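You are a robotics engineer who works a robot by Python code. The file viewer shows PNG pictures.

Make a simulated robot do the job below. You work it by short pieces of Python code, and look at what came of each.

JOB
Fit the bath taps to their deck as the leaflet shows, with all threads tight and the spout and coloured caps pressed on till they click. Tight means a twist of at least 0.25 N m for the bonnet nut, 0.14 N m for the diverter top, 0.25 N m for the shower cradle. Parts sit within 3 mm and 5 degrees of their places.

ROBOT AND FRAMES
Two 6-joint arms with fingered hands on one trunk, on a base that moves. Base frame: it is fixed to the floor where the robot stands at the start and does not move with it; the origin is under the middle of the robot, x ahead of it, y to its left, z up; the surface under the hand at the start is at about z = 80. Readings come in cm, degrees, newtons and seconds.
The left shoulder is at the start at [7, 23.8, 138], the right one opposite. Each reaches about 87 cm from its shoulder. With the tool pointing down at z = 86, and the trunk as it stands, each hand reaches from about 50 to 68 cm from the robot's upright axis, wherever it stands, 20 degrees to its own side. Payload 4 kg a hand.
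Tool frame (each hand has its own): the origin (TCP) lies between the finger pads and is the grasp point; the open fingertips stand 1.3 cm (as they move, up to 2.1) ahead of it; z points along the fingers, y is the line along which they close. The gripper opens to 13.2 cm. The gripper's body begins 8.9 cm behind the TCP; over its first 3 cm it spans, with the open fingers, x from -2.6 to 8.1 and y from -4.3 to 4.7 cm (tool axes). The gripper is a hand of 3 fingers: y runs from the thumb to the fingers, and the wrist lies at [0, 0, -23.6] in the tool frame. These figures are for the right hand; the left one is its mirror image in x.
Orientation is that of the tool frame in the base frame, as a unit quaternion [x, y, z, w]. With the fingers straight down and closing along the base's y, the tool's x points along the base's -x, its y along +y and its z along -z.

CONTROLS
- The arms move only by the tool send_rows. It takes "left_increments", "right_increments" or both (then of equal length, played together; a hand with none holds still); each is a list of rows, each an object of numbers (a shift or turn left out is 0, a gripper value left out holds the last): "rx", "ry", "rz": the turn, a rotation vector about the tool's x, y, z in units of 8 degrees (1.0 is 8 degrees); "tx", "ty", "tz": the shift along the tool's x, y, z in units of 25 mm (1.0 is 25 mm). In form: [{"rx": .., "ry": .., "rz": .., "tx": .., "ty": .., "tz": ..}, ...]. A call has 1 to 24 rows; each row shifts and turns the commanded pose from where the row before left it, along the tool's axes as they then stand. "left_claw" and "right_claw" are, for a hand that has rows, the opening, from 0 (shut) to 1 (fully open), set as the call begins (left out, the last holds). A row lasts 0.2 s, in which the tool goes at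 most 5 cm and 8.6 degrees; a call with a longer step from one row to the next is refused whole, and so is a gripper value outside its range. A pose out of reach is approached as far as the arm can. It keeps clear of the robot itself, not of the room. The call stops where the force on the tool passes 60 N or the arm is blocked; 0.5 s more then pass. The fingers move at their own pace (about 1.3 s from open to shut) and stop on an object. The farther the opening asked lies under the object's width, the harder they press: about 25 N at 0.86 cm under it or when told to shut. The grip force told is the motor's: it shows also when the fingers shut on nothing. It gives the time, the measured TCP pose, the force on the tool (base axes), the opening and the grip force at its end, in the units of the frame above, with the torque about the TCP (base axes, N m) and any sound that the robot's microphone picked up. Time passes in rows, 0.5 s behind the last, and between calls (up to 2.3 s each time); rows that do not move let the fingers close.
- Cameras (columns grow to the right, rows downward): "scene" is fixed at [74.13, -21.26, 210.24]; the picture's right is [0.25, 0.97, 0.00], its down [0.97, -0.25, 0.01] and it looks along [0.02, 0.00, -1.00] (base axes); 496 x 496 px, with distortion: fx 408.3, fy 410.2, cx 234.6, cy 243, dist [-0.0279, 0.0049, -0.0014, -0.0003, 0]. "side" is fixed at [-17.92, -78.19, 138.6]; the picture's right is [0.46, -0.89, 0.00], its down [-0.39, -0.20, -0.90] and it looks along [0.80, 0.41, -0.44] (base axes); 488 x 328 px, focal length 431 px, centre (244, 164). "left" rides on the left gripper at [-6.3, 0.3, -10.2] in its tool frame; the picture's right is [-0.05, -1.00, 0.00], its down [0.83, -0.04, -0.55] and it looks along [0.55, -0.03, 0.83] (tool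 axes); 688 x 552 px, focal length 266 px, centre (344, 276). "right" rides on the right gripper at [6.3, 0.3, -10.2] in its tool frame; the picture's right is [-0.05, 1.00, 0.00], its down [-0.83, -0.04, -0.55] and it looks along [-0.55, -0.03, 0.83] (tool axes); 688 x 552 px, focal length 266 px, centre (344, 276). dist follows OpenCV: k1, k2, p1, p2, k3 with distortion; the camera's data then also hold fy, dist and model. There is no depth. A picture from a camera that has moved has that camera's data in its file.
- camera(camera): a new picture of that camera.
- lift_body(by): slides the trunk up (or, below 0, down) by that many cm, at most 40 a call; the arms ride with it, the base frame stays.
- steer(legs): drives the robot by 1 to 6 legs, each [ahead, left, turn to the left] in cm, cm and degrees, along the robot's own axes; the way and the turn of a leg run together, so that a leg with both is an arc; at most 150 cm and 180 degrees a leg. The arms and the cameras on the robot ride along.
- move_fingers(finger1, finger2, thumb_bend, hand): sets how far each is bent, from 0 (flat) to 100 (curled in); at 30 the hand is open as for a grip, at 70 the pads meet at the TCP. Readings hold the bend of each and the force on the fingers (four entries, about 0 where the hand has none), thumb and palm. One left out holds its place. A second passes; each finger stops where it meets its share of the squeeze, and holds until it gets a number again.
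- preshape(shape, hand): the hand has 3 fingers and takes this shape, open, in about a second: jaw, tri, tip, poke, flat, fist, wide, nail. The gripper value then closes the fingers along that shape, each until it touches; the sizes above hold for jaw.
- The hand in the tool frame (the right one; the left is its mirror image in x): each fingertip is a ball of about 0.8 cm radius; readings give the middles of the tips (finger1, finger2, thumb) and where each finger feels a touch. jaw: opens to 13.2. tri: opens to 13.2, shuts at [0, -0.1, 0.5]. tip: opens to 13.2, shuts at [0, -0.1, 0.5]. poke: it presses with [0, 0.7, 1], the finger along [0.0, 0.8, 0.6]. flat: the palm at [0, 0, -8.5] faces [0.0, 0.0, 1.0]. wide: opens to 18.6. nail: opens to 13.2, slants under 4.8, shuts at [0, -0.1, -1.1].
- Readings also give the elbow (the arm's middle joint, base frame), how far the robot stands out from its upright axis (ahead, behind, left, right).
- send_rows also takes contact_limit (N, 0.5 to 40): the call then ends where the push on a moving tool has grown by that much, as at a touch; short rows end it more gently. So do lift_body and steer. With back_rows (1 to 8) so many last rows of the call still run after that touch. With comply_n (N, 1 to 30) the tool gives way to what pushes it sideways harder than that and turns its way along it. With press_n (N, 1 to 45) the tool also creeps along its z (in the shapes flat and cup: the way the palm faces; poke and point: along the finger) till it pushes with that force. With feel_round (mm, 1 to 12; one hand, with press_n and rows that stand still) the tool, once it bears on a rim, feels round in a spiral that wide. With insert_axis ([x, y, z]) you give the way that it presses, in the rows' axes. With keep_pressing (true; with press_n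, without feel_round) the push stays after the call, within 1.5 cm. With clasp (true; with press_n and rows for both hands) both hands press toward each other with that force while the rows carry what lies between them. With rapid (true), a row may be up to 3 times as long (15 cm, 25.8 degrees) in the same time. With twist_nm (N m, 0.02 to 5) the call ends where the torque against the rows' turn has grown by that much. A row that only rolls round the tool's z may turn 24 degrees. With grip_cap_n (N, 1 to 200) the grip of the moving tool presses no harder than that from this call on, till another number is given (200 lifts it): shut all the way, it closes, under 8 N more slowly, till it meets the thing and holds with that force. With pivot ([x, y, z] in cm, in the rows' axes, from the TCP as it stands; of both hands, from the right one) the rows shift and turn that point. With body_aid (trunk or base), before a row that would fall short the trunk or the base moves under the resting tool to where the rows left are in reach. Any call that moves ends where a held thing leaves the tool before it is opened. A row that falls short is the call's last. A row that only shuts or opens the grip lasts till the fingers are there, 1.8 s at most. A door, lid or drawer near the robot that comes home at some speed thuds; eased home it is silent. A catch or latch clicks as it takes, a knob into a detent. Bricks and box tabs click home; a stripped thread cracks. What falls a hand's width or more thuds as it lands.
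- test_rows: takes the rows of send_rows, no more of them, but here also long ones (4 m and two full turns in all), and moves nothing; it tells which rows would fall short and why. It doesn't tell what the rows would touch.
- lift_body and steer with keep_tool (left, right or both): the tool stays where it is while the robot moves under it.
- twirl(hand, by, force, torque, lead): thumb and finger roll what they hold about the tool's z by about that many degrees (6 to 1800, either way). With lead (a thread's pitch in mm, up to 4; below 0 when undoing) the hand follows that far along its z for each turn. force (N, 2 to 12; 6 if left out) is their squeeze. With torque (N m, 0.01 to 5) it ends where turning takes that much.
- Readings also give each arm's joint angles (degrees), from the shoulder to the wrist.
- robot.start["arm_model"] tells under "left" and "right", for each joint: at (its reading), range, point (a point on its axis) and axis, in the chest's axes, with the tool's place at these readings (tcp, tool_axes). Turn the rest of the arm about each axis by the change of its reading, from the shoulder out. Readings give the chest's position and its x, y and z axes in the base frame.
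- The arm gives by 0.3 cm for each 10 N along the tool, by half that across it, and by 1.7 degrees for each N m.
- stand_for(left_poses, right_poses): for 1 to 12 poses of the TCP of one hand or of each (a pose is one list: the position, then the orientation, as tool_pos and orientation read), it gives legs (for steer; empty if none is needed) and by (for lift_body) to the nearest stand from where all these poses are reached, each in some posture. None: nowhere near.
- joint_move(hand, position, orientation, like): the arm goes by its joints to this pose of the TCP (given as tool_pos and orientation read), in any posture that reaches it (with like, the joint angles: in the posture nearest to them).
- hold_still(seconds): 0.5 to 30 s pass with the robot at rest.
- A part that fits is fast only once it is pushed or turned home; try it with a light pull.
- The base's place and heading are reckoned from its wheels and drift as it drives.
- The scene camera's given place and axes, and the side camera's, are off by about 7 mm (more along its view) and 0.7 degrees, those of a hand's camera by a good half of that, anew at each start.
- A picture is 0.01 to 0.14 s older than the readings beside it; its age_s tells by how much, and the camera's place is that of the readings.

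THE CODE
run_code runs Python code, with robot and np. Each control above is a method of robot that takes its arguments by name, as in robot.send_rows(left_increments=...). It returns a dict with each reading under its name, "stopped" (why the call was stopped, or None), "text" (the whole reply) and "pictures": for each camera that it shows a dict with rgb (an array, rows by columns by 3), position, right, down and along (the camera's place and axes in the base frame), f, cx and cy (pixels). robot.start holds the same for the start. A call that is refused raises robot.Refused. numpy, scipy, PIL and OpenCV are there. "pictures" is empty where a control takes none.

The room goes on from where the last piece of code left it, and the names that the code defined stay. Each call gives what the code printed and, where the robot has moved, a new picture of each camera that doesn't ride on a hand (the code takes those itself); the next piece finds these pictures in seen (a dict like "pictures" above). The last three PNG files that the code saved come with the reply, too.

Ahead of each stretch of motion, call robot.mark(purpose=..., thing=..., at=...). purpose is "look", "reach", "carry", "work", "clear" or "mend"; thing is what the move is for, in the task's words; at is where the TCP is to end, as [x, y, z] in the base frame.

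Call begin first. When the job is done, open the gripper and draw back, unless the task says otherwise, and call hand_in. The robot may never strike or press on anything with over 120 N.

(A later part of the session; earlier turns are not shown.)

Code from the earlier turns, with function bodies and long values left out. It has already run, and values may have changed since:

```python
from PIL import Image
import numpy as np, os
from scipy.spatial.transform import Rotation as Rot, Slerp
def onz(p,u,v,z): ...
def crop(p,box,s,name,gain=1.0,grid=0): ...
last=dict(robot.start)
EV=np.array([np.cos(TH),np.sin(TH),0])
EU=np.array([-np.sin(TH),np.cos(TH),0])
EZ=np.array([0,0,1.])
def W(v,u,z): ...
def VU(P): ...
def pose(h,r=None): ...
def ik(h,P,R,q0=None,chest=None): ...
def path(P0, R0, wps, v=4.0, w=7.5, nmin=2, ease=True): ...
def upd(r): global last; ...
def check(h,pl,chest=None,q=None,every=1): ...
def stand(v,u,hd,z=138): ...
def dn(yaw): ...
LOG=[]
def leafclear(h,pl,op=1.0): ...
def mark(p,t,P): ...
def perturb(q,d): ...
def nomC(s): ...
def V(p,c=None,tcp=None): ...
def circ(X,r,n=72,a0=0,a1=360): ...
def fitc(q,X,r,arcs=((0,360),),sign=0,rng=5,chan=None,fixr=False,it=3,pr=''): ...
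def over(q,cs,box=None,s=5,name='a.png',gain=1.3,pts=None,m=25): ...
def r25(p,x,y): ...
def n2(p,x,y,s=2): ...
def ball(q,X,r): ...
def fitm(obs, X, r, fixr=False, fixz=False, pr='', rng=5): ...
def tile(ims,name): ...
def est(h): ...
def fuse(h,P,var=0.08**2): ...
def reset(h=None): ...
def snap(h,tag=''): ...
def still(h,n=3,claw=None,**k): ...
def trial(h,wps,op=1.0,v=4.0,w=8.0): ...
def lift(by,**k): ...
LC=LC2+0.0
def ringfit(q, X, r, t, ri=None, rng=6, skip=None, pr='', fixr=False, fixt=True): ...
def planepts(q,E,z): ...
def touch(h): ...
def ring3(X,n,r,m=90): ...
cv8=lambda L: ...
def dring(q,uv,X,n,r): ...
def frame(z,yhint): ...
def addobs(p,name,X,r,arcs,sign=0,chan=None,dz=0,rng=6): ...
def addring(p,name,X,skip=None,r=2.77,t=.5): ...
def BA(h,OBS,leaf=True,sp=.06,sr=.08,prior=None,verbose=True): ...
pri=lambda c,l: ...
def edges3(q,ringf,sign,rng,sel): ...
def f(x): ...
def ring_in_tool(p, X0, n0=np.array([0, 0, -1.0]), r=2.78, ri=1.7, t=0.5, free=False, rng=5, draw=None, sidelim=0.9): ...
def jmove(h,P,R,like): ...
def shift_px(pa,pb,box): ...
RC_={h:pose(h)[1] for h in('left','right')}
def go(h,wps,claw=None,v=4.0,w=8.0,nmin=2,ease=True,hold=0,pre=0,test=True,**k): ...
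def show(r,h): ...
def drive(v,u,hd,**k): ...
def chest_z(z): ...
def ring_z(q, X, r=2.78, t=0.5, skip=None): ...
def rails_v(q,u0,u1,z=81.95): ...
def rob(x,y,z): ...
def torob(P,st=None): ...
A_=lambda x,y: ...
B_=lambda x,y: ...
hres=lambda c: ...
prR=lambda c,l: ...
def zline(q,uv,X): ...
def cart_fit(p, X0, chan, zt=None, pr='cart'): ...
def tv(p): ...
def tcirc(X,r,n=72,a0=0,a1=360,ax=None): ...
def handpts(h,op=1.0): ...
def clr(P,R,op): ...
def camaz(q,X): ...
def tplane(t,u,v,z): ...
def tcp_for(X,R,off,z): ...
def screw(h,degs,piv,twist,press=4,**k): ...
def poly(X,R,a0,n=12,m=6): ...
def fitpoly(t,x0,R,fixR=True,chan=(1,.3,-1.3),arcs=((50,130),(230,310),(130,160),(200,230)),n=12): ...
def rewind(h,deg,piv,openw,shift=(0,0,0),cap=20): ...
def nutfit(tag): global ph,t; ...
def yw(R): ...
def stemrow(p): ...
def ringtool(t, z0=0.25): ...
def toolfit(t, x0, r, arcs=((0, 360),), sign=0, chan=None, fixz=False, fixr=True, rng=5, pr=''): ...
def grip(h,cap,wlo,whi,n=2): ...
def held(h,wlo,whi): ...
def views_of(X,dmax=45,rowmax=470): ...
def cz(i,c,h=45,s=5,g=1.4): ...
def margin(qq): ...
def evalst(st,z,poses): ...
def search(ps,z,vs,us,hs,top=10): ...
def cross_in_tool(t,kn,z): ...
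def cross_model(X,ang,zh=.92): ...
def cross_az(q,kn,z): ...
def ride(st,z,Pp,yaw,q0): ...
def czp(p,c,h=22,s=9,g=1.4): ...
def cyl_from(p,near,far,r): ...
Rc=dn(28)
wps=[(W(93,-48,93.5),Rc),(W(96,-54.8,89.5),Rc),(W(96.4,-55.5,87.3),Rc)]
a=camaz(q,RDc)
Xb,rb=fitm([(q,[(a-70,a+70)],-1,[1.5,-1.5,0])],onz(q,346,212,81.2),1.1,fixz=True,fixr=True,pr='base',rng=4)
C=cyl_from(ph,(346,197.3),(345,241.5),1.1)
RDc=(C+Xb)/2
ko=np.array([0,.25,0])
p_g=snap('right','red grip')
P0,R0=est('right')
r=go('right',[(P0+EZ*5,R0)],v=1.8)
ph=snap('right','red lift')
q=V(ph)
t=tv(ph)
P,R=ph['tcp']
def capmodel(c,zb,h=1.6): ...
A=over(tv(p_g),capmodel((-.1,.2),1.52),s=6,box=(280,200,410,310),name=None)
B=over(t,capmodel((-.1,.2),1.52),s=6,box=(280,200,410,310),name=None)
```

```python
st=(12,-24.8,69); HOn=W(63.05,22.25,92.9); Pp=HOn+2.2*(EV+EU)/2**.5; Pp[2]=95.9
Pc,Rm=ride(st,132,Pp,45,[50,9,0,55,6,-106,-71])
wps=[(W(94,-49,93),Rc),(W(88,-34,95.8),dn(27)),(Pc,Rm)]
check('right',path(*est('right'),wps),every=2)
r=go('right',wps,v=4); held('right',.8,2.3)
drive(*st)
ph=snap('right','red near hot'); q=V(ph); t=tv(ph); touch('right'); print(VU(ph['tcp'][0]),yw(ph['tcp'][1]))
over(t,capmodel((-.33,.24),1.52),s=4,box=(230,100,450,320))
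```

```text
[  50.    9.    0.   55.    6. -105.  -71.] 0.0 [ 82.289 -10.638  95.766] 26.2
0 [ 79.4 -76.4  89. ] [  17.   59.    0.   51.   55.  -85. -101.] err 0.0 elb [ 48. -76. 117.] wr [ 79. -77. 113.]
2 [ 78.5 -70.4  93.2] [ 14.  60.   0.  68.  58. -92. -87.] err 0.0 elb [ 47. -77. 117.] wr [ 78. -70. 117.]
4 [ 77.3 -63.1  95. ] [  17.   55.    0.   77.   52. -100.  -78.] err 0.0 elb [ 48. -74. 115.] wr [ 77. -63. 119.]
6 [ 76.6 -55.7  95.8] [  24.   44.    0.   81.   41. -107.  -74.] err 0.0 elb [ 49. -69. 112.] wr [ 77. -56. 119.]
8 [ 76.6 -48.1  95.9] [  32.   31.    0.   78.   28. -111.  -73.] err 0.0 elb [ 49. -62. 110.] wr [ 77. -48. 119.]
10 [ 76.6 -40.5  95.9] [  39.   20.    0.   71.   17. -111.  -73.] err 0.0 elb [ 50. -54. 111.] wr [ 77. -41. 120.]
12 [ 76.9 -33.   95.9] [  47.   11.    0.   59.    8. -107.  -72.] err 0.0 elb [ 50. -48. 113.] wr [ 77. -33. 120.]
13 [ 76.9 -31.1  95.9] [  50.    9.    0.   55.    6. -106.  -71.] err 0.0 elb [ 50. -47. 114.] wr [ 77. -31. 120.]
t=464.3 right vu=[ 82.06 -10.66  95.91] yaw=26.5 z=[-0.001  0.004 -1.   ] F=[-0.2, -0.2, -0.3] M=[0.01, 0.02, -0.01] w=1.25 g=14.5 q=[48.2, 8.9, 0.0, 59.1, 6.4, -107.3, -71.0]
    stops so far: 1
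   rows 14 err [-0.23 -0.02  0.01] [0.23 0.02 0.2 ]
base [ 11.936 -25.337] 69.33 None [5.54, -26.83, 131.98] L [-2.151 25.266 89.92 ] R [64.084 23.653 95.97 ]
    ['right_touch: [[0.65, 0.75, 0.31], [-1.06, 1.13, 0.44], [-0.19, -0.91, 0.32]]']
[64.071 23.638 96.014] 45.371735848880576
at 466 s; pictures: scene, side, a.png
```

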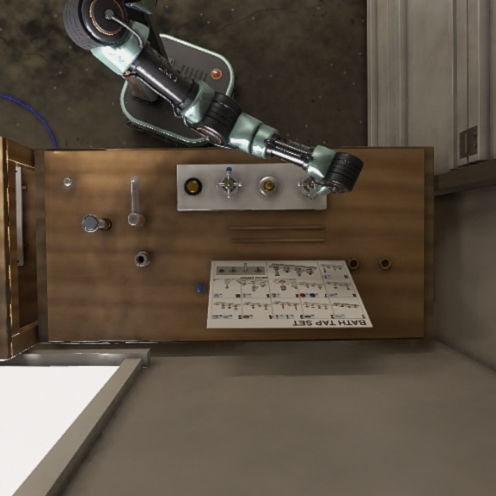

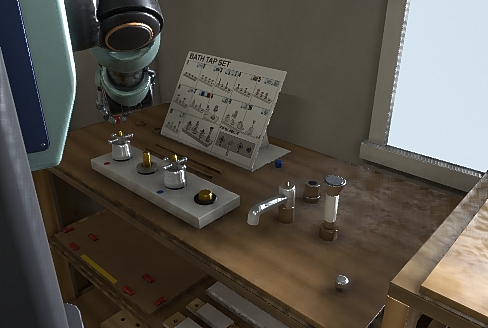

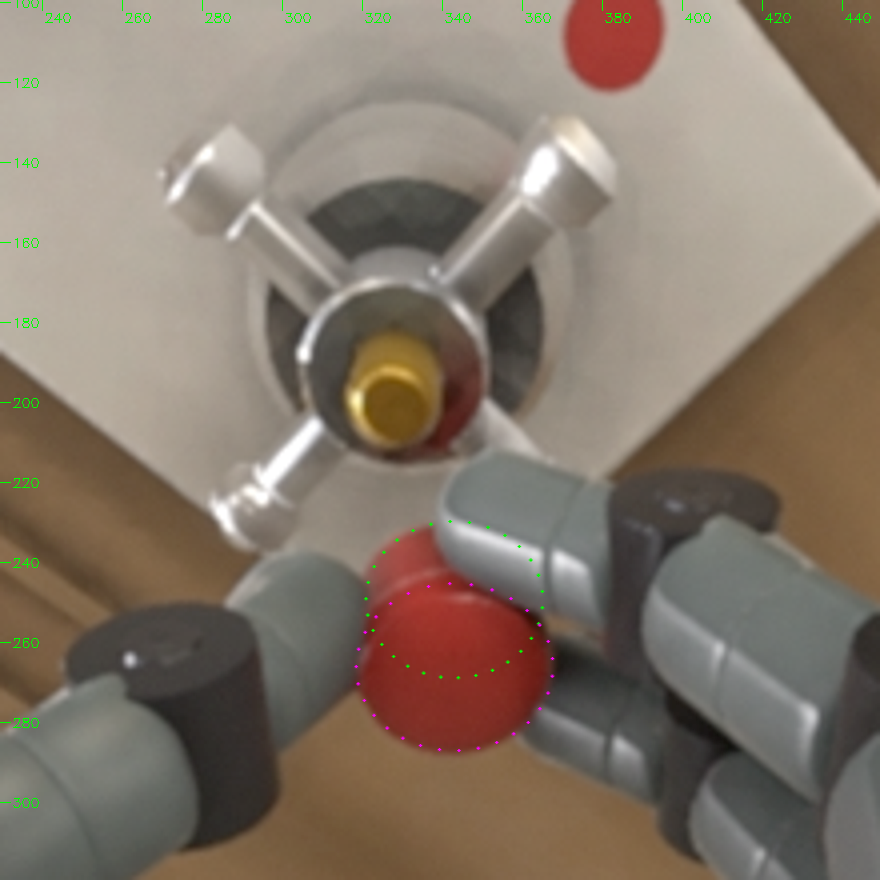

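```python
S_=onz(q,327.6,200.8,92.9); print('stem top',VU(S_))
Xs,rs=fitm([(q,[(0,360)],0,[1,.3,-1.3])],S_,.5,pr='stem',rng=2,fixz=True)
Xu,ru=fitm([(q,[(0,360)],0)],S_*[1,1,0]+EZ*91.35,1.27,pr='hub',rng=2.5,fixz=True)
Xd0,rd=fitm([(q,[(0,360)],-1,[1,0,-1])],onz(q,383,106,84.4),.85,fixz=True,pr='dot',rng=4)
HOn=(S_+Xs)/2; ko=np.array([-.33,.24,0]); Rs=dn(45.4)
r=go('right',[(tcp_for(HOn,Rs,ko,95.6),Rs),(tcp_for(HOn,Rs,ko,94.9),Rs)],v=.9)
ph=snap('right','red above stem'); q=V(ph); P,R=ph['tcp']
Xd,rd=fitm([(q,[(0,360)],-1,[1,0,-1])],Xd0,.85,fixz=True,pr='dot',rng=4); HOn=HOn+(Xd-Xd0); print('cap',VU(P+R.apply(ko)),'stem',VU(HOn))
r=go('right',[(tcp_for(HOn,Rs,ko,94.55),Rs),(tcp_for(HOn,Rs,ko,92.6),Rs)],v=.2,contact_limit=4,ease=False)
ph=snap('right','red down'); q=V(ph); t=tv(ph); touch('right')
over(t,capmodel((-.33,.24),1.52),s=4,box=(230,130,450,330))
```

```text
stem top [63.208 22.137 92.9  ]
stem vu [63.22 22.12 92.9 ] r 0.532 inl 76 / 80 rms 0.024
hub vu [63.25 22.12 91.35] r 1.325 inl 58 / 63 rms 0.034
dot vu [58.03 22.24 84.4 ] r 0.86 inl 90 / 90 rms 0.005
t=467.8 right vu=[63.19 21.58 94.96] yaw=45.5 z=[ 0.    -0.004 -1.   ] F=[1.2, -0.3, 0.4] M=[0.0, -0.01, -0.02] w=1.23 g=13.1 q=[43.1, 9.3, 0.0, 66.2, 7.1, -109.7, -70.2]
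    stops so far: 1
   rows 5 err [ 0.04 -0.14  0.06] [-0.25  0.05  0.08]
dot vu [57.95 22.39 84.4 ] r 0.856 inl 90 / 90 rms 0.004
cap [63.23  22.024 94.921] stem [63.127 22.275 92.9  ]
t=471.0 right vu=[63.04 21.9  93.05] yaw=45.5 z=[ 0.    -0.004 -1.   ] F=[0.2, 0.6, 1.7] M=[0.0, 0.0, 0.01] w=1.23 g=14.1 q=[42.9, 8.8, 0.0, 63.4, 6.6, -106.6, -70.3]
    stops so far: 1 | stopped in row 13 (right hand): the force on the tool changed by as much as was asked; the commanded pose now lies on the row's line, as far along as the tool got
   rows 13 err [-0.02  0.03  0.45] [-0.25  0.05  0.08]
    ['right_touch: [[0.63, 0.73, 0.42], [-1.05, 1.08, 0.37], [-0.19, -0.79, 0.34]]']
at 471 s; pictures: scene, side, a.png
```

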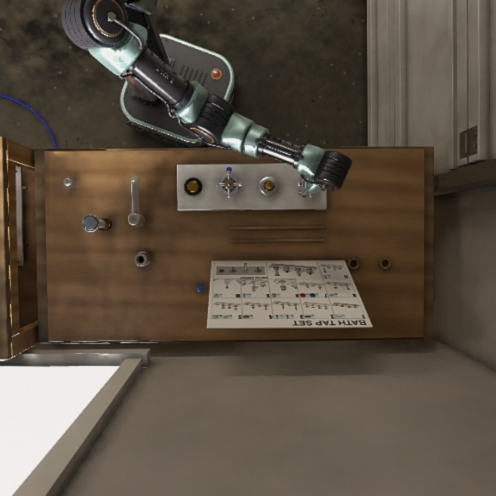

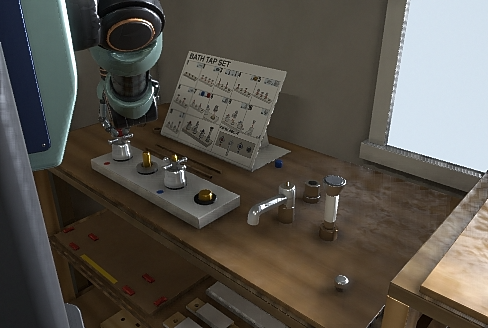

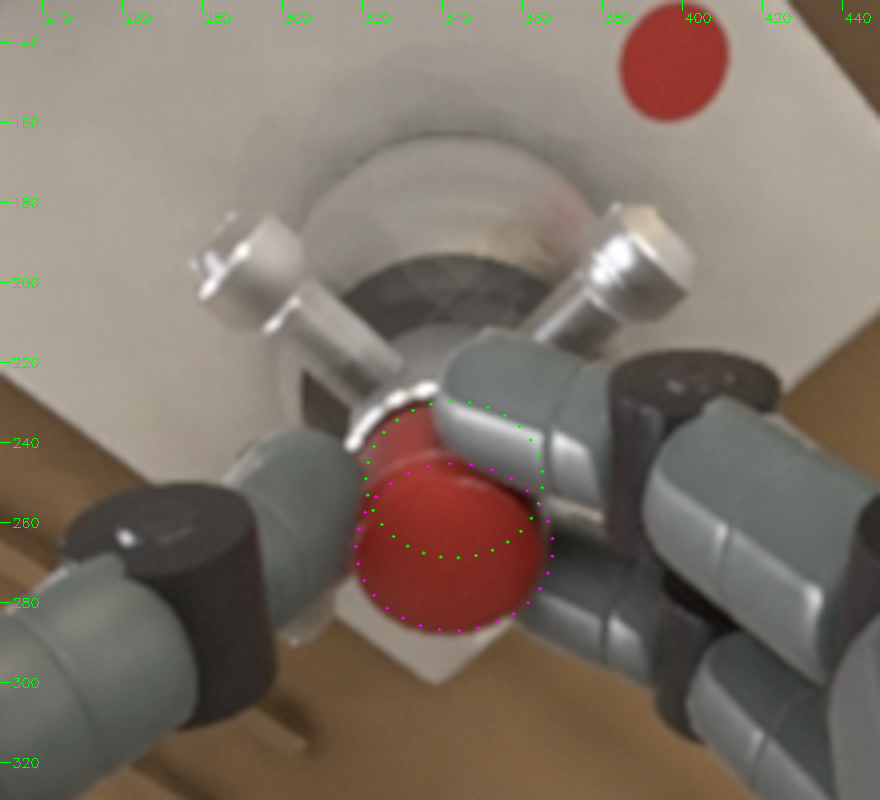

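```python
mark('work','red cap',est('right')[0]-EZ*.2)
r=still('right',6,claw=0,grip_cap_n=25,press_n=18); print(r['text'].split('chest axes')[1]); touch('right')
ph=snap('right','red pressed'); t=tv(ph)
over(t,capmodel((-.33,.24),1.52),s=4,box=(230,130,450,330))
```

```text
t=472.4 right vu=[63.12 21.96 92.82] yaw=45.4 z=[ 0.006  0.001 -1.   ] F=[-2.7, -4.1, 16.4] M=[0.05, -0.04, -0.02] w=1.32 g=25.0 q=[42.9, 8.7, 0.0, 62.2, 6.5, -105.2, -70.4]
    heard: snap | stops so far: 1
   tips [[1.24, 0.63, 0.27], [-1.24, 1.55, 0.36], [0.0, -1.4, 0.27]] ff [9.5, 17.6, 0.0, 0.0, 27.5, 0.0]
: [[0.5781, 0.816, 0.0007], [-0.816, 0.5781, -0.0012], [-0.0014, 0.0001, 1.0]]
heard: snap
stops so far: 1
    ['right_touch: [[0.73, 0.4, 0.32], [-0.94, 1.11, 0.39], [-0.18, -0.95, 0.29]]']
at 472 s; pictures: scene, side, a.png
```

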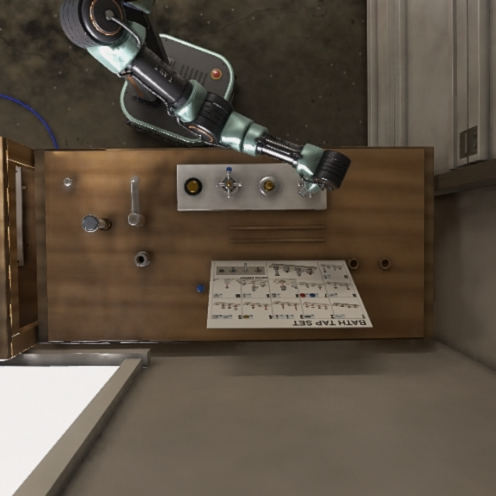

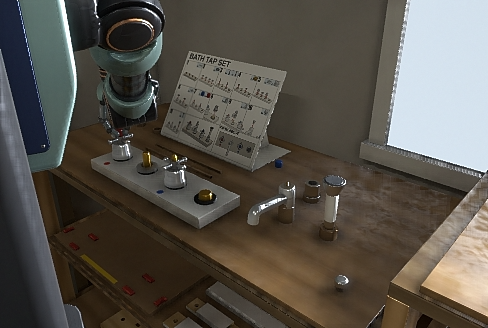

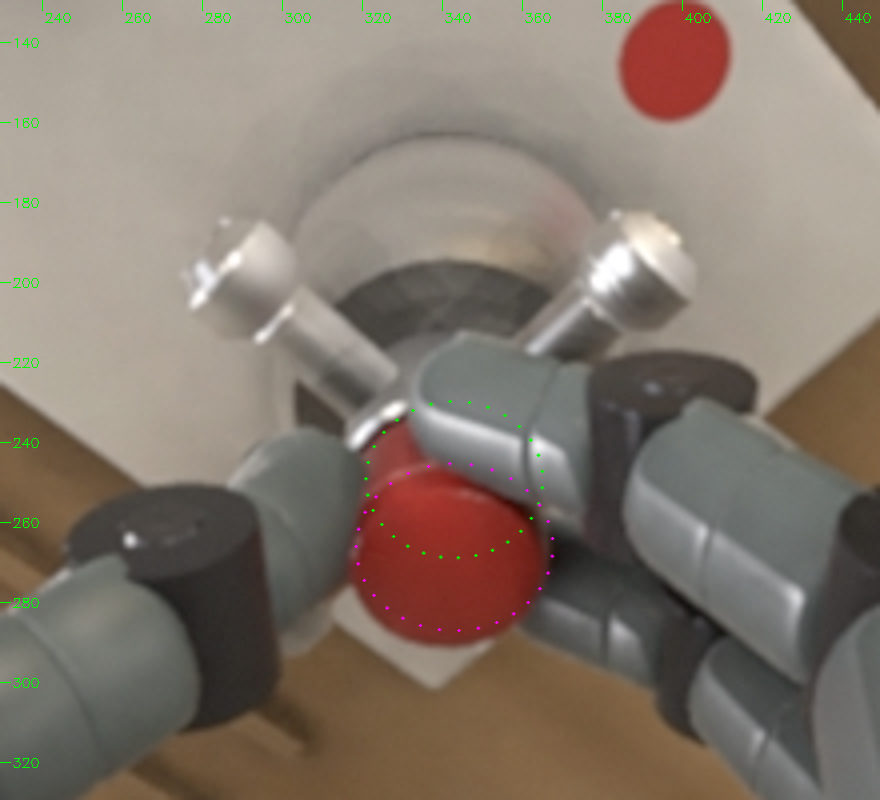

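```python
print(last['right_contact_force'],VU(pose('right')[0]))
r=upd(robot.send_rows(right_increments=[{'tz':-0.12/2.5}]*1+[{'tz':0.}]*2)); show(r,'right'); reset('right')
```

```text
[-2.7, -4.1, 16.4] [63.119 21.964 92.82 ]
t=473.1 right vu=[63.11 21.97 92.81] yaw=45.4 z=[ 0.004  0.    -1.   ] F=[-2.4, -5.4, 14.7] M=[0.05, -0.05, -0.02] w=1.35 g=25.2 q=[43.0, 8.7, 0.0, 62.1, 6.4, -105.2, -70.3]
    stops so far: 1
at 473 s; pictures: scene, side
```

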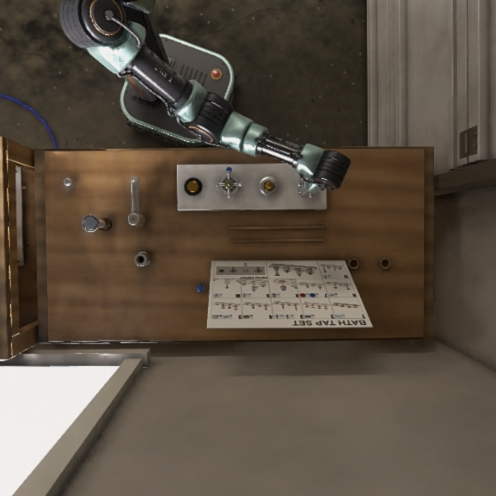

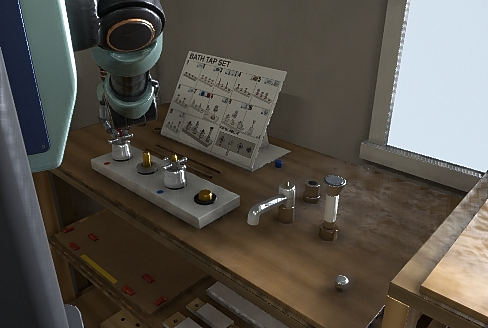

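```python
r=upd(robot.send_rows(right_increments=[{'tz':-0.35/2.5}]*2+[{'tz':0.}]*2)); show(r,'right'); reset('right'); touch('right')
ph=snap('right','red pull'); t=tv(ph)
over(t,capmodel((-.33,.24),1.52),s=4,box=(230,130,450,330))
```

```text
t=474.0 right vu=[63.05 21.81 92.83] yaw=45.6 z=[ 0.001 -0.002 -1.   ] F=[-0.5, -0.7, 5.1] M=[0.08, -0.04, -0.06] w=1.32 g=25.2 q=[42.7, 8.7, 0.0, 63.1, 6.6, -106.0, -70.3]
    stops so far: 1
    ['right_touch: [[0.7, 0.36, 0.47], [-1.0, 1.03, 0.37], [-0.22, -0.89, 0.32]]']
at 474 s; pictures: scene, side, a.png
```

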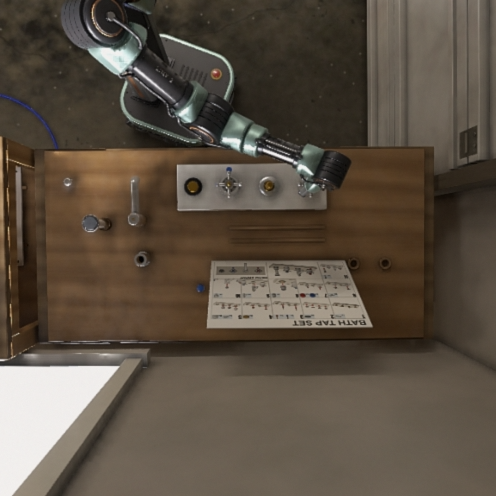

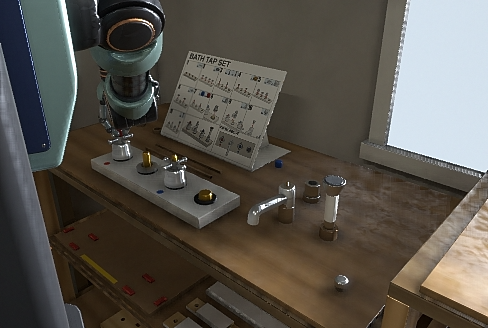

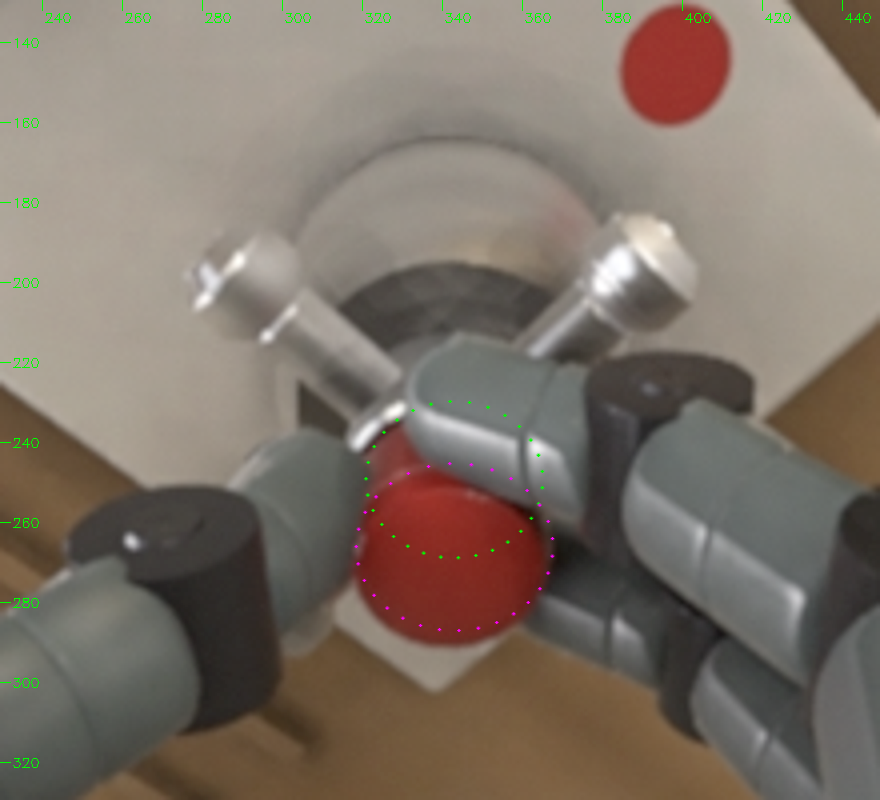

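```python
r=upd(robot.send_rows(right_increments=[{'tz':-0.3/2.5}]*2+[{'tz':0.}]*3)); show(r,'right'); reset('right'); touch('right')
ph=snap('right','red pull'); t=tv(ph)
over(t,capmodel((-.33,.24),1.52),s=4,box=(230,130,450,330))
```

```text
t=475.5 right vu=[62.98 21.82 93.42] yaw=45.6 z=[ 0.    -0.004 -1.   ] F=[-1.0, -0.4, 0.2] M=[-0.01, -0.01, -0.01] w=1.33 g=24.9 q=[42.8, 8.8, 0.0, 63.9, 6.7, -106.9, -70.2]
    heard: pop | stops so far: 1
    ['right_touch: [[0.74, 0.37, 0.43], [-0.99, 1.19, 0.46], [-0.28, -0.81, 0.29]]']
at 475 s; pictures: scene, side, a.png
```

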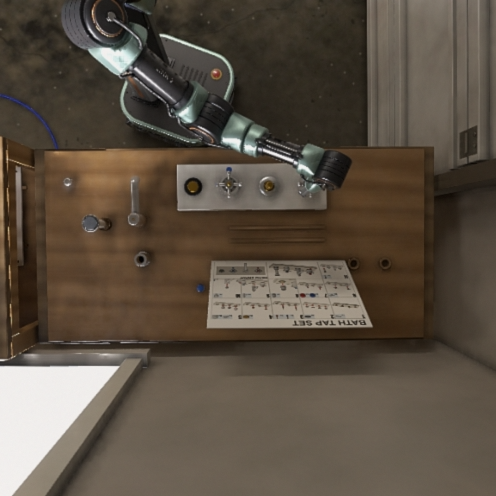

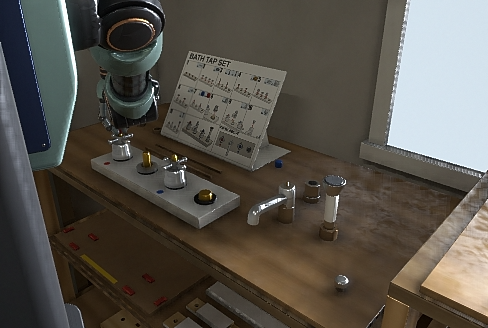

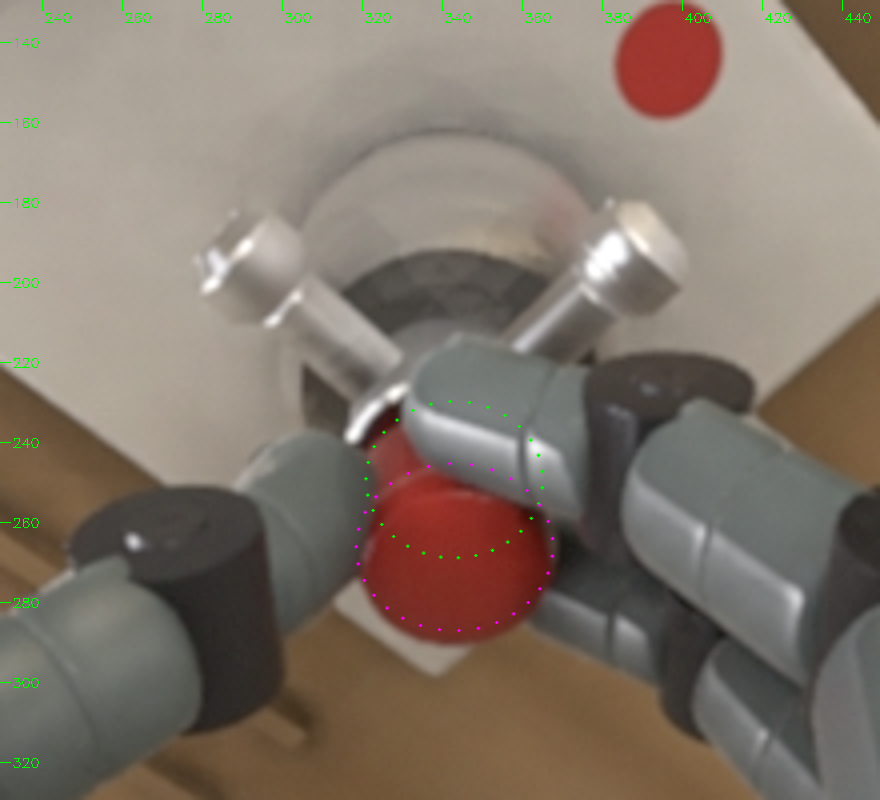

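```python
mark('mend','red cap',est('right')[0]-EZ*.6)
r=still('right',8,press_n=14); touch('right')
ph=snap('right','red pressed 2'); t=tv(ph)
over(t,capmodel((-.33,.24),1.52),s=4,box=(230,130,450,330))
```

```text
t=477.2 right vu=[63.06 21.95 92.74] yaw=45.6 z=[ 0.004  0.005 -1.   ] F=[-2.2, -3.7, 13.2] M=[0.06, -0.05, -0.01] w=1.37 g=24.8 q=[42.6, 8.8, 0.0, 62.8, 6.7, -105.3, -70.3]
    heard: snap | stops so far: 1
   tips [[1.24, 0.63, 0.27], [-1.1, 1.69, 0.51], [-0.05, -1.29, 0.34]] ff [11.1, 16.0, 0.1, 0.1, 25.2, 0.0]
    ['right_touch: [[0.76, 0.38, 0.49], [-0.98, 1.17, 0.44], [-0.29, -0.75, 0.3]]']
at 477 s; pictures: scene, side, a.png
```

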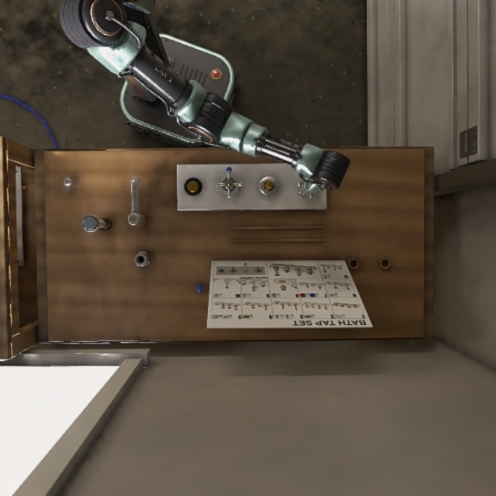

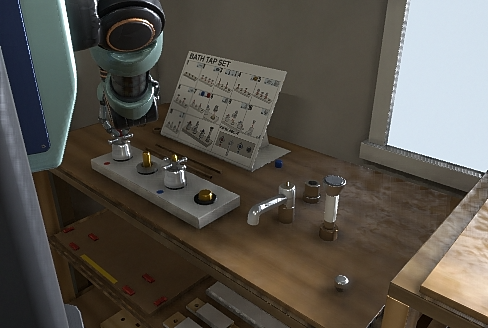

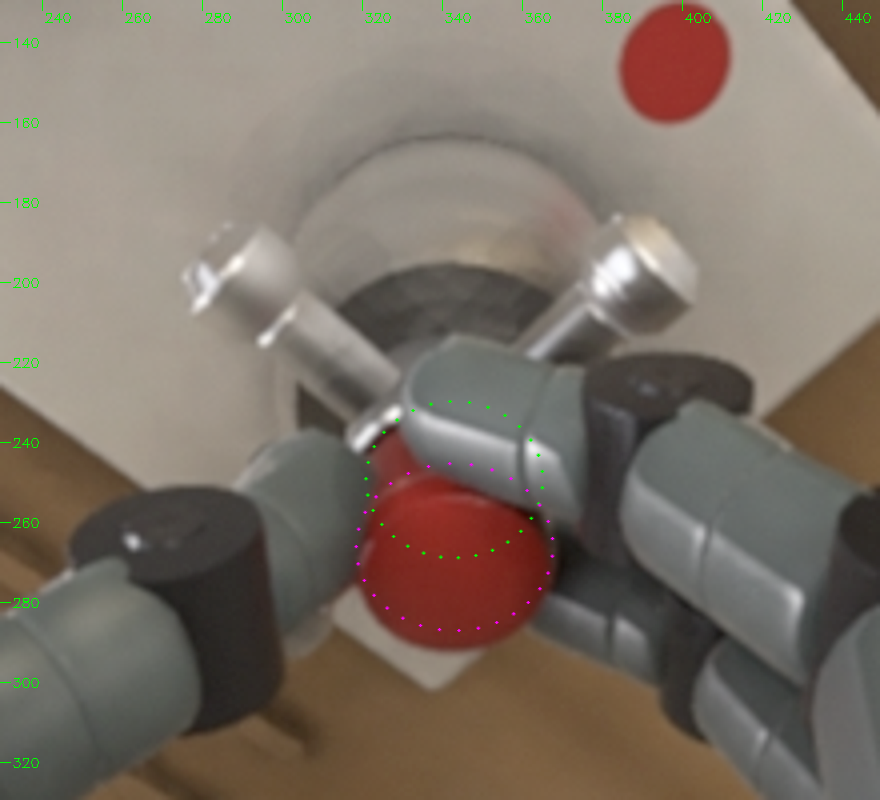

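```python
P0,R0=est('right')
mark('clear','red cap',P0+EZ*4)
r=upd(robot.send_rows(right_increments=[{'tz':-0.45/2.5}])); show(r,'right')
r=upd(robot.send_rows(right_increments=[{'tz':0.}]*3+[{'tz':-x/2.5} for x in(.8,1.6,1.4,.6)],right_claw=4.6/13.2,grip_cap_n=20)); show(r,'right'); reset('right'); RC_['right']=pose('right')[1]
ph=snap('right','red released'); q=V(ph)
over(q,cross_model(HOn*[1,1,0]+EZ*91.35,-.5)+[circ(HOn*[1,1,0]+EZ*91.35,1.1,30),circ(HOn*[1,1,0]+EZ*92.95,1.1,30)],s=6,m=14)
```

```text
t=477.9 right vu=[63.12 21.86 92.95] yaw=45.5 z=[ 0.002  0.004 -1.   ] F=[-0.5, -2.4, 6.8] M=[0.08, -0.01, 0.01] w=1.22 g=25.0 q=[42.5, 8.8, 0.0, 63.3, 6.7, -105.7, -70.3]
    stops so far: 1
t=481.4 right vu=[62.97 22.03 96.98] yaw=45.5 z=[ 0.002  0.004 -1.   ] F=[-0.8, -0.1, 0.3] M=[-0.04, 0.01, -0.02] w=4.67 g=0.0 q=[44.7, 9.0, 0.0, 67.3, 6.8, -111.8, -69.9]
    stops so far: 1
at 481 s; pictures: scene, side, a.png
```

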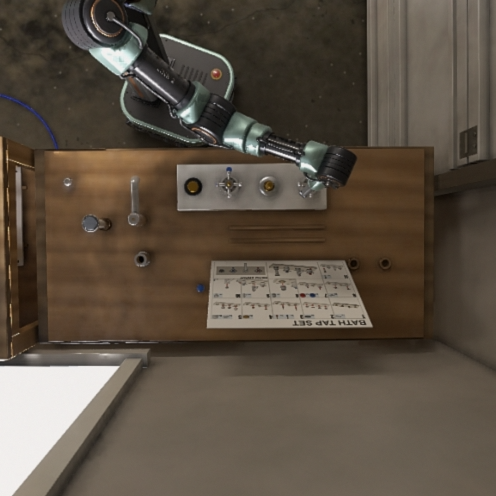

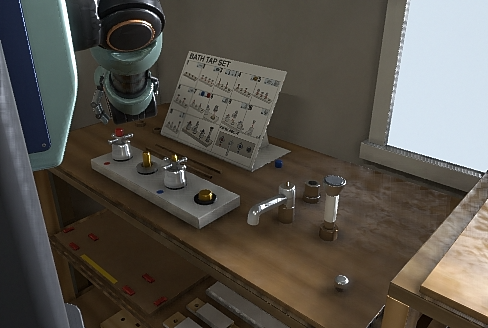

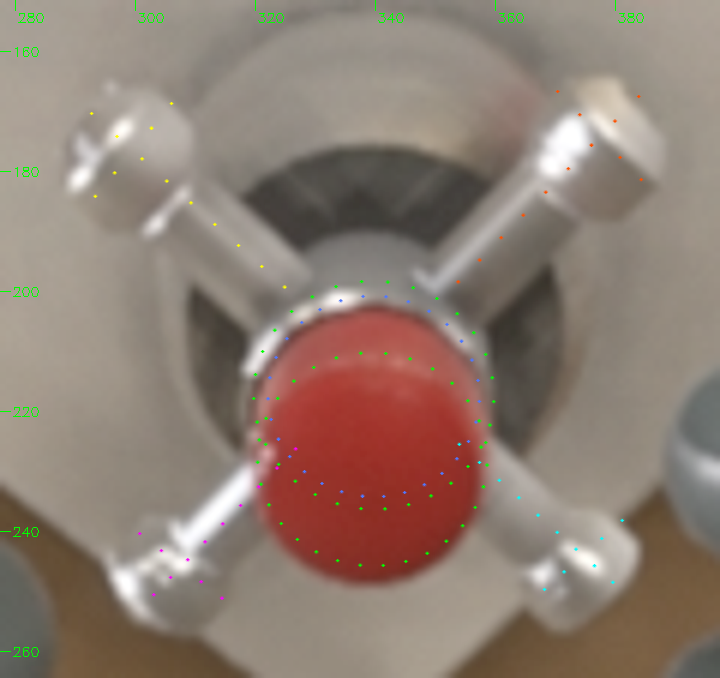

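```python
p=LOG[138]; qq=V(p)
C=cyl_from(p,(108,297),(90,313),1.1); print('leaflet corner',VU(onz(qq,162.5,276.5,81.6)))
A=crop(p,(0,250,230,480),4,None,1.3,20); B=crop(LOG[58],(230,170,400,340),5.4,None,1.3,20); tile([A,B],'a.png')
crop(seen['scene'],(170,245,250,335),9,'b.png',1.3,10)
```

```text
crossB near cold [ 94.72 -11.21  81.2 ] top z 82.67
leaflet corner [85.904 -7.329 81.6  ]
at 481 s; pictures: a.png, b.png
```

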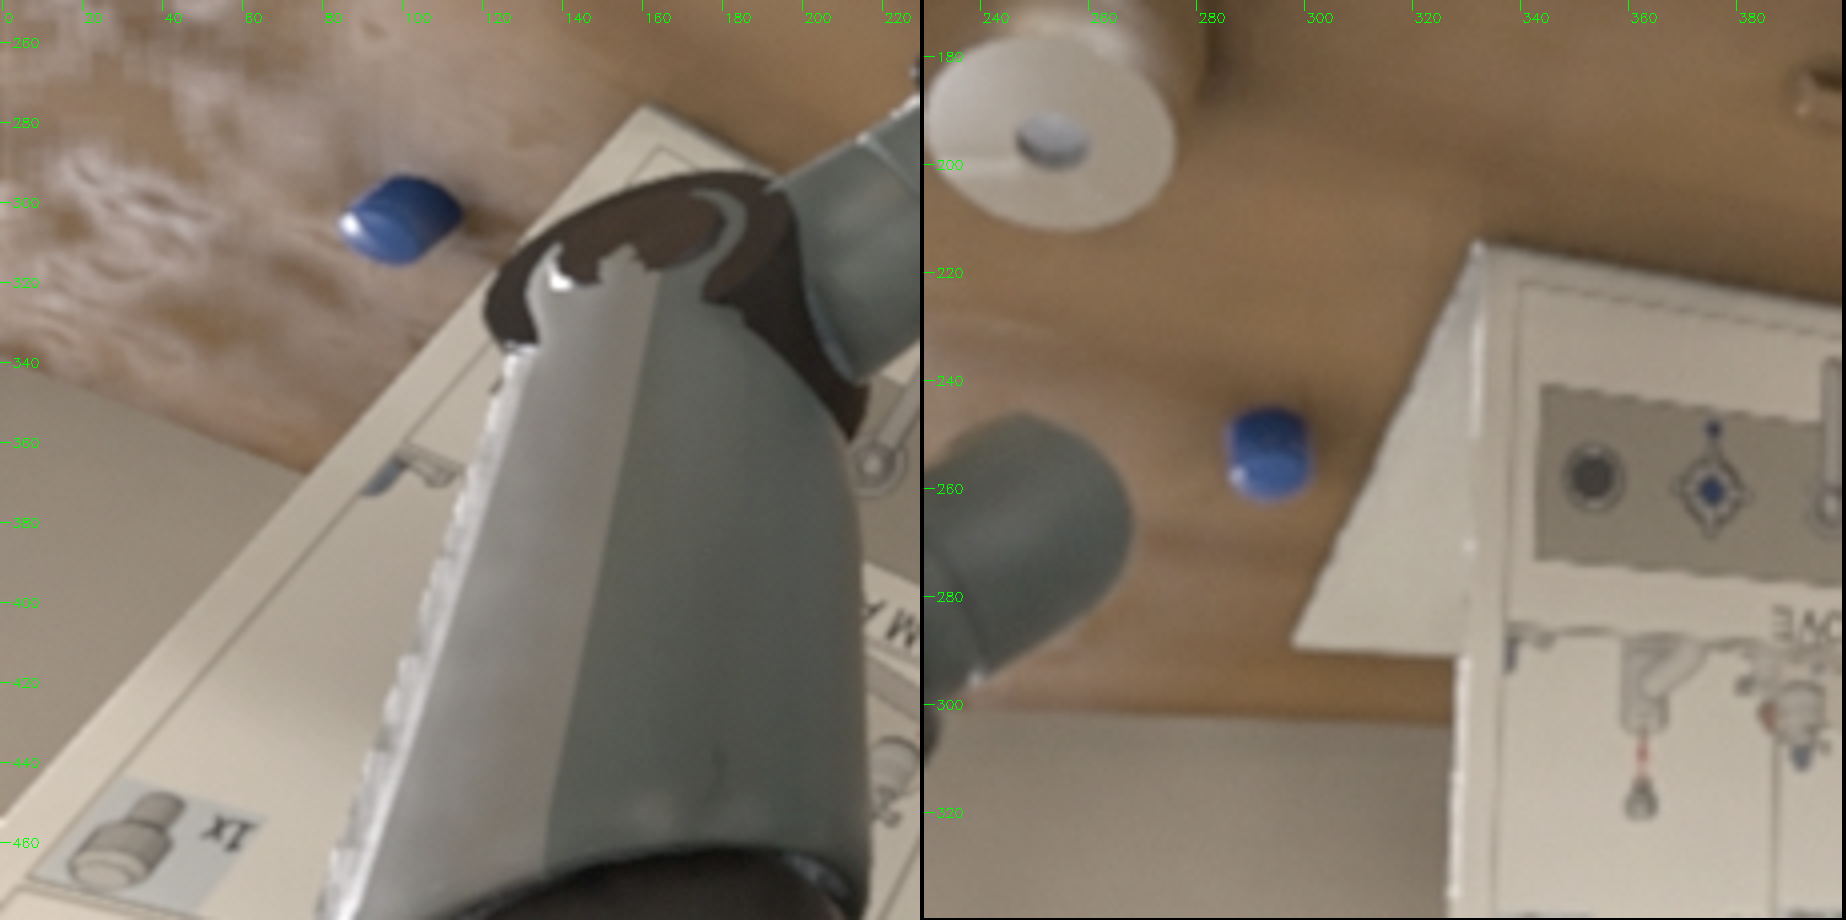

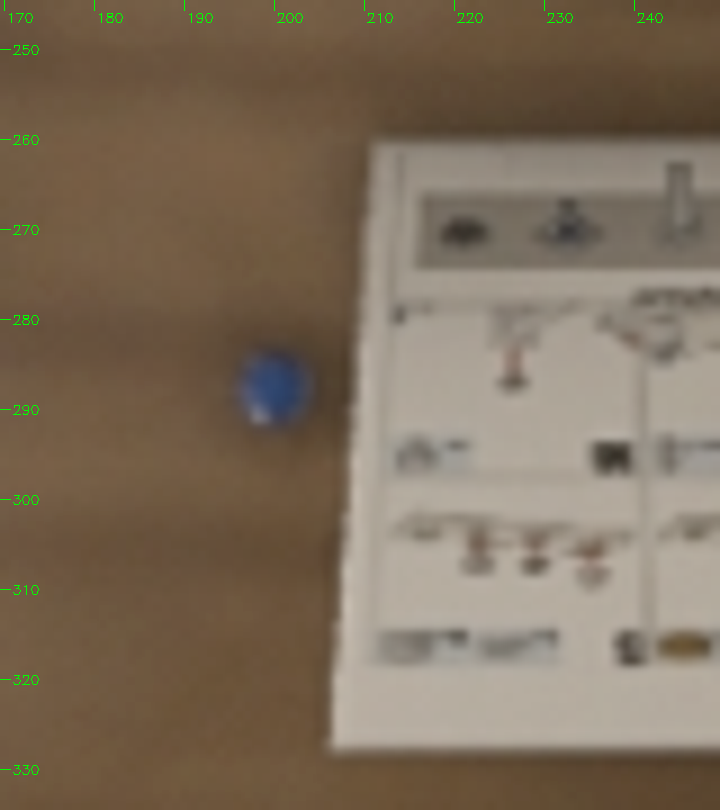

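```python
def lean(yaw,deg): return dn(yaw)*Rot.from_rotvec([0,-np.radians(deg),0])
Rb=lean(90,10); print('tool z',VU(Rb.apply([0,0,1])),'tool x',VU(Rb.apply([1,0,0])))
BL=W(94.6,-11.2,83.0); print(VU(LC))
LC0=LC.copy(); LC=LC0+EU*1.05-EV*.3
for z in (82.7,85,88,92): print(z,leafclear('right',[(BL*[1,1,0]+EZ*z,Rb)],op=.35).round(2),leafclear('right',[(BL*[1,1,0]+EZ*z,dn(90))],op=.35).round(2))
def evalR(st,z,poses,q0=None):
    ch=stand(*st,z); m=99; qq=np.array([10,25,0,70,25,-85,-60.]); out=[]
    for P,R in poses:
        qq[6]=np.clip(-90-(yw(R)-st[2]),-160,160); qq,e=ik('right',P,R,qq,ch); m=min(m,margin(qq) if e<.05 else -e*10); out.append(qq.round(0).tolist())
    return round(m,1),out
for st in [(16,-20,55),(16,-24,58),(16,-18,52),(17,-26,62),(15,-20,55)]:
    print(st,evalR(st,132,[(W(84,-12,95),lean(55,5)),(W(93,-15,91),Rb),(BL+EZ*4.5,Rb),(BL-EZ*.3,Rb)]))
for st in [(11,-24,69),(12,-22,62),(14,-20,60),(14,-20,55)]:
    print(st,evalR(st,132,[(W(64.3,.3,96),lean(60,10)),(W(63,-1.8,95),lean(60,10)),(W(63,-1.8,92.5),lean(60,10))]))
```

```text
tool z [ 0.     0.174 -0.985] tool x [-0.    -0.985 -0.174]
[93.76  12.016 94.643]
82.7 0.86 0.0
85 0.86 0.01
88 0.86 0.27
92 0.86 0.27
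(16, -20, 55) (-77.7, [[7.0, 57.0, 0.0, 94.0, 57.0, -94.0, -86.0], [60.0, 47.0, 0.0, 2.0, 38.0, -78.0, 172.0], [58.0, 43.0, 0.0, 2.0, 41.0, -71.0, 172.0], [53.0, 41.0, 0.0, 2.0, 45.0, -65.0, 172.0]])
(16, -24, 58) (-85.8, [[9.0, 55.0, 0.0, 93.0, 55.0, -96.0, -85.0], [60.0, 47.0, 0.0, 2.0, 41.0, -77.0, 172.0], [57.0, 44.0, 0.0, 2.0, 44.0, -70.0, 172.0], [52.0, 42.0, 0.0, 2.0, 48.0, -64.0, 172.0]])
(16, -18, 52) (-73.6, [[10.0, 53.0, 0.0, 94.0, 54.0, -97.0, -90.0], [62.0, 45.0, 0.0, 2.0, 36.0, -78.0, 172.0], [59.0, 41.0, 0.0, 2.0, 39.0, -71.0, 172.0], [54.0, 39.0, 0.0, 2.0, 43.0, -65.0, 172.0]])
(17, -26, 62) (-93.7, [[0.0, 64.0, 0.0, 96.0, 63.0, -88.0, -78.0], [57.0, 50.0, 0.0, 2.0, 44.0, -77.0, 172.0], [54.0, 47.0, 0.0, 2.0, 47.0, -70.0, 172.0], [49.0, 44.0, 0.0, 2.0, 51.0, -64.0, 172.0]])
(15, -20, 55) (-72.6, [[9.0, 56.0, 0.0, 92.0, 56.0, -95.0, -88.0], [61.0, 47.0, 0.0, 2.0, 38.0, -77.0, 172.0], [58.0, 43.0, 0.0, 2.0, 41.0, -70.0, 172.0], [53.0, 41.0, 0.0, 2.0, 45.0, -64.0, 172.0]])
(11, -24, 69) (np.float64(4.9), [[-6.0, 60.0, 0.0, 119.0, 55.0, -90.0, -56.0], [-15.0, 70.0, 0.0, 123.0, 59.0, -80.0, -49.0], [-15.0, 62.0, 0.0, 121.0, 53.0, -83.0, -54.0]])
(12, -22, 62) (np.float64(7.5), [[4.0, 37.0, 0.0, 119.0, 39.0, -107.0, -70.0], [-2.0, 42.0, 0.0, 123.0, 42.0, -103.0, -66.0], [-4.0, 39.0, 0.0, 121.0, 38.0, -101.0, -69.0]])
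(14, -20, 60) (np.float64(4.9), [[3.0, 34.0, 0.0, 123.0, 36.0, -110.0, -71.0], [-4.0, 38.0, 0.0, 127.0, 39.0, -106.0, -67.0], [-6.0, 35.0, 0.0, 125.0, 35.0, -103.0, -70.0]])
(14, -20, 55) (-5.5, [[8.0, 20.0, 0.0, 120.0, 24.0, -115.0, -83.0], [4.0, 22.0, 0.0, 123.0, 25.0, -115.0, -82.0], [1.0, 20.0, 0.0, 121.0, 22.0, -111.0, -84.0]])
at 481 s; pictures: none, as the robot has not moved
```

```python
def evalR(st,z,poses,q7=None):
    ch=stand(*st,z); m=99; qq=np.array([10,25,0,70,25,-85,-60.]); out=[]
    for i,(P,R) in enumerate(poses):
        if i==0: qq[6]=np.clip((-90-(yw(R)-st[2])+180)%360-180,-160,160) if q7 is None else q7
        qq,e=ik('right',P,R,qq,ch); m=min(m,margin(qq) if e<.05 else -e*10); out.append(qq.round(0).tolist())
    return round(m,1),out
for st in [(16,-20,55),(16,-24,58),(16,-18,52),(15,-22,58),(14,-22,58)]:
    print(st,evalR(st,132,[(W(84,-12,95),lean(55,5)),(W(93,-15,91),Rb),(BL+EZ*4.5,Rb),(BL-EZ*.3,Rb)]))
```

```text
(16, -20, 55) (np.float64(18.0), [[7.0, 57.0, 0.0, 94.0, 57.0, -94.0, -86.0], [19.0, 53.0, 0.0, 64.0, 57.0, -87.0, -146.0], [31.0, 43.0, 0.0, 48.0, 45.0, -84.0, -153.0], [35.0, 40.0, 0.0, 36.0, 41.0, -77.0, -159.0]])
(16, -24, 58) (np.float64(15.6), [[9.0, 55.0, 0.0, 93.0, 55.0, -96.0, -85.0], [19.0, 53.0, 0.0, 63.0, 57.0, -86.0, -143.0], [33.0, 43.0, 0.0, 47.0, 44.0, -83.0, -151.0], [37.0, 40.0, 0.0, 34.0, 41.0, -75.0, -157.0]])
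(16, -18, 52) (np.float64(15.9), [[10.0, 53.0, 0.0, 94.0, 54.0, -97.0, -90.0], [23.0, 50.0, 0.0, 63.0, 54.0, -89.0, -148.0], [34.0, 41.0, 0.0, 47.0, 42.0, -85.0, -155.0], [38.0, 38.0, 0.0, 34.0, 39.0, -77.0, -161.0]])
(15, -22, 58) (np.float64(11.3), [[5.0, 60.0, 0.0, 92.0, 60.0, -91.0, -85.0], [19.0, 55.0, 0.0, 61.0, 59.0, -85.0, -146.0], [33.0, 45.0, 0.0, 44.0, 46.0, -83.0, -153.0], [38.0, 41.0, 0.0, 29.0, 42.0, -74.0, -160.0]])
(14, -22, 58) (np.float64(-7.2), [[7.0, 59.0, 0.0, 90.0, 59.0, -92.0, -87.0], [22.0, 54.0, 0.0, 57.0, 57.0, -86.0, -148.0], [37.0, 44.0, 0.0, 38.0, 43.0, -81.0, -157.0], [51.0, 40.0, 0.0, 11.0, 36.0, -68.0, -168.0]])
at 481 s; pictures: none, as the robot has not moved
```

```python
mark('reach','blue cap',BL-EZ*.3)
drive(16,-22,57)
wps=[(W(81,-8,96),lean(55,4)),(W(90,-16,93),lean(85,10)),(W(94.4,-13.2,89.5),Rb),(W(94.6,-12.4,87.3),Rb)]
pl=path(*est('right'),wps); check('right',pl,every=2); print('leaflet clearance',[round(leafclear('right',[p_],op=.35),1) for p_ in pl])
assert leafclear('right',pl,op=.35)>1.5
r=go('right',wps)
ph=snap('right','blue hover'); q=V(ph); print(VU(ph['tcp'][0]))
crop(ph,(260,150,420,300),6,'a.png',1.3,20); Image.fromarray(ph['rgb']).save('b.png')
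```

```text
base [ 16.076 -21.558] 56.93 None [10.25, -24.75, 131.98] L [12.896 30.455 90.   ] R [75.882 13.535 96.88 ]
0 [76.7 -8.  96.9] [  43.   11.    0.   70.    9. -113.  -72.] err 0.0 elb [ 53. -26. 111.] wr [ 77.  -8. 121.]
2 [ 76.5 -15.9  96.7] [  32.   22.    0.   84.   21. -115.  -77.] err 0.19 elb [ 53. -34. 109.] wr [ 76. -16. 120.]
4 [ 76.4 -23.8  96.3] [  21.   38.    0.   94.   38. -111.  -80.] err 0.0 elb [ 53. -44. 109.] wr [ 75. -25. 120.]
6 [ 76.8 -30.9  95.7] [  6.  58.   0.  97.  59. -95. -88.] err 0.0 elb [ 53. -54. 115.] wr [ 75. -33. 119.]
8 [ 80.2 -36.8  94.3] [  -3.   69.    0.   88.   73.  -79. -111.] err 0.0 elb [ 53. -58. 121.] wr [ 79. -40. 118.]
10 [ 85.5 -37.7  91.7] [  15.   56.    0.   68.   61.  -85. -139.] err 0.0 elb [ 55. -52. 116.] wr [ 84. -42. 115.]
12 [ 88.4 -35.9  87.3] [  29.   46.    0.   49.   48.  -83. -152.] err 0.0 elb [ 56. -46. 114.] wr [ 87. -40. 111.]
leaflet clearance [np.float64(12.8), np.float64(11.9), np.float64(11.0), np.float64(10.0), np.float64(9.0), np.float64(7.9), np.float64(7.2), np.float64(6.7), np.float64(6.8), np.float64(6.8), np.float64(4.7), np.float64(2.7), np.float64(2.1)]
Traceback (most recent call last):
  File "code188", line 6, in <module>
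    r=go('right',wps)
  File "code57", line 9, in go
    if 'every row' not in t: raise RuntimeError(t)
                             ^^^^^^^^^^^^^^^^^^^^^
RuntimeError: right hand would fall short: row 3 (row 3: joint 5 at its end (1 is at the shoulder); short by 1.9 cm and 2.0 degrees; another posture of the arm reaches the last pose; with body_aid the robot looks for a place from which the rows are in reach)
at 483 s; pictures: scene, side
```

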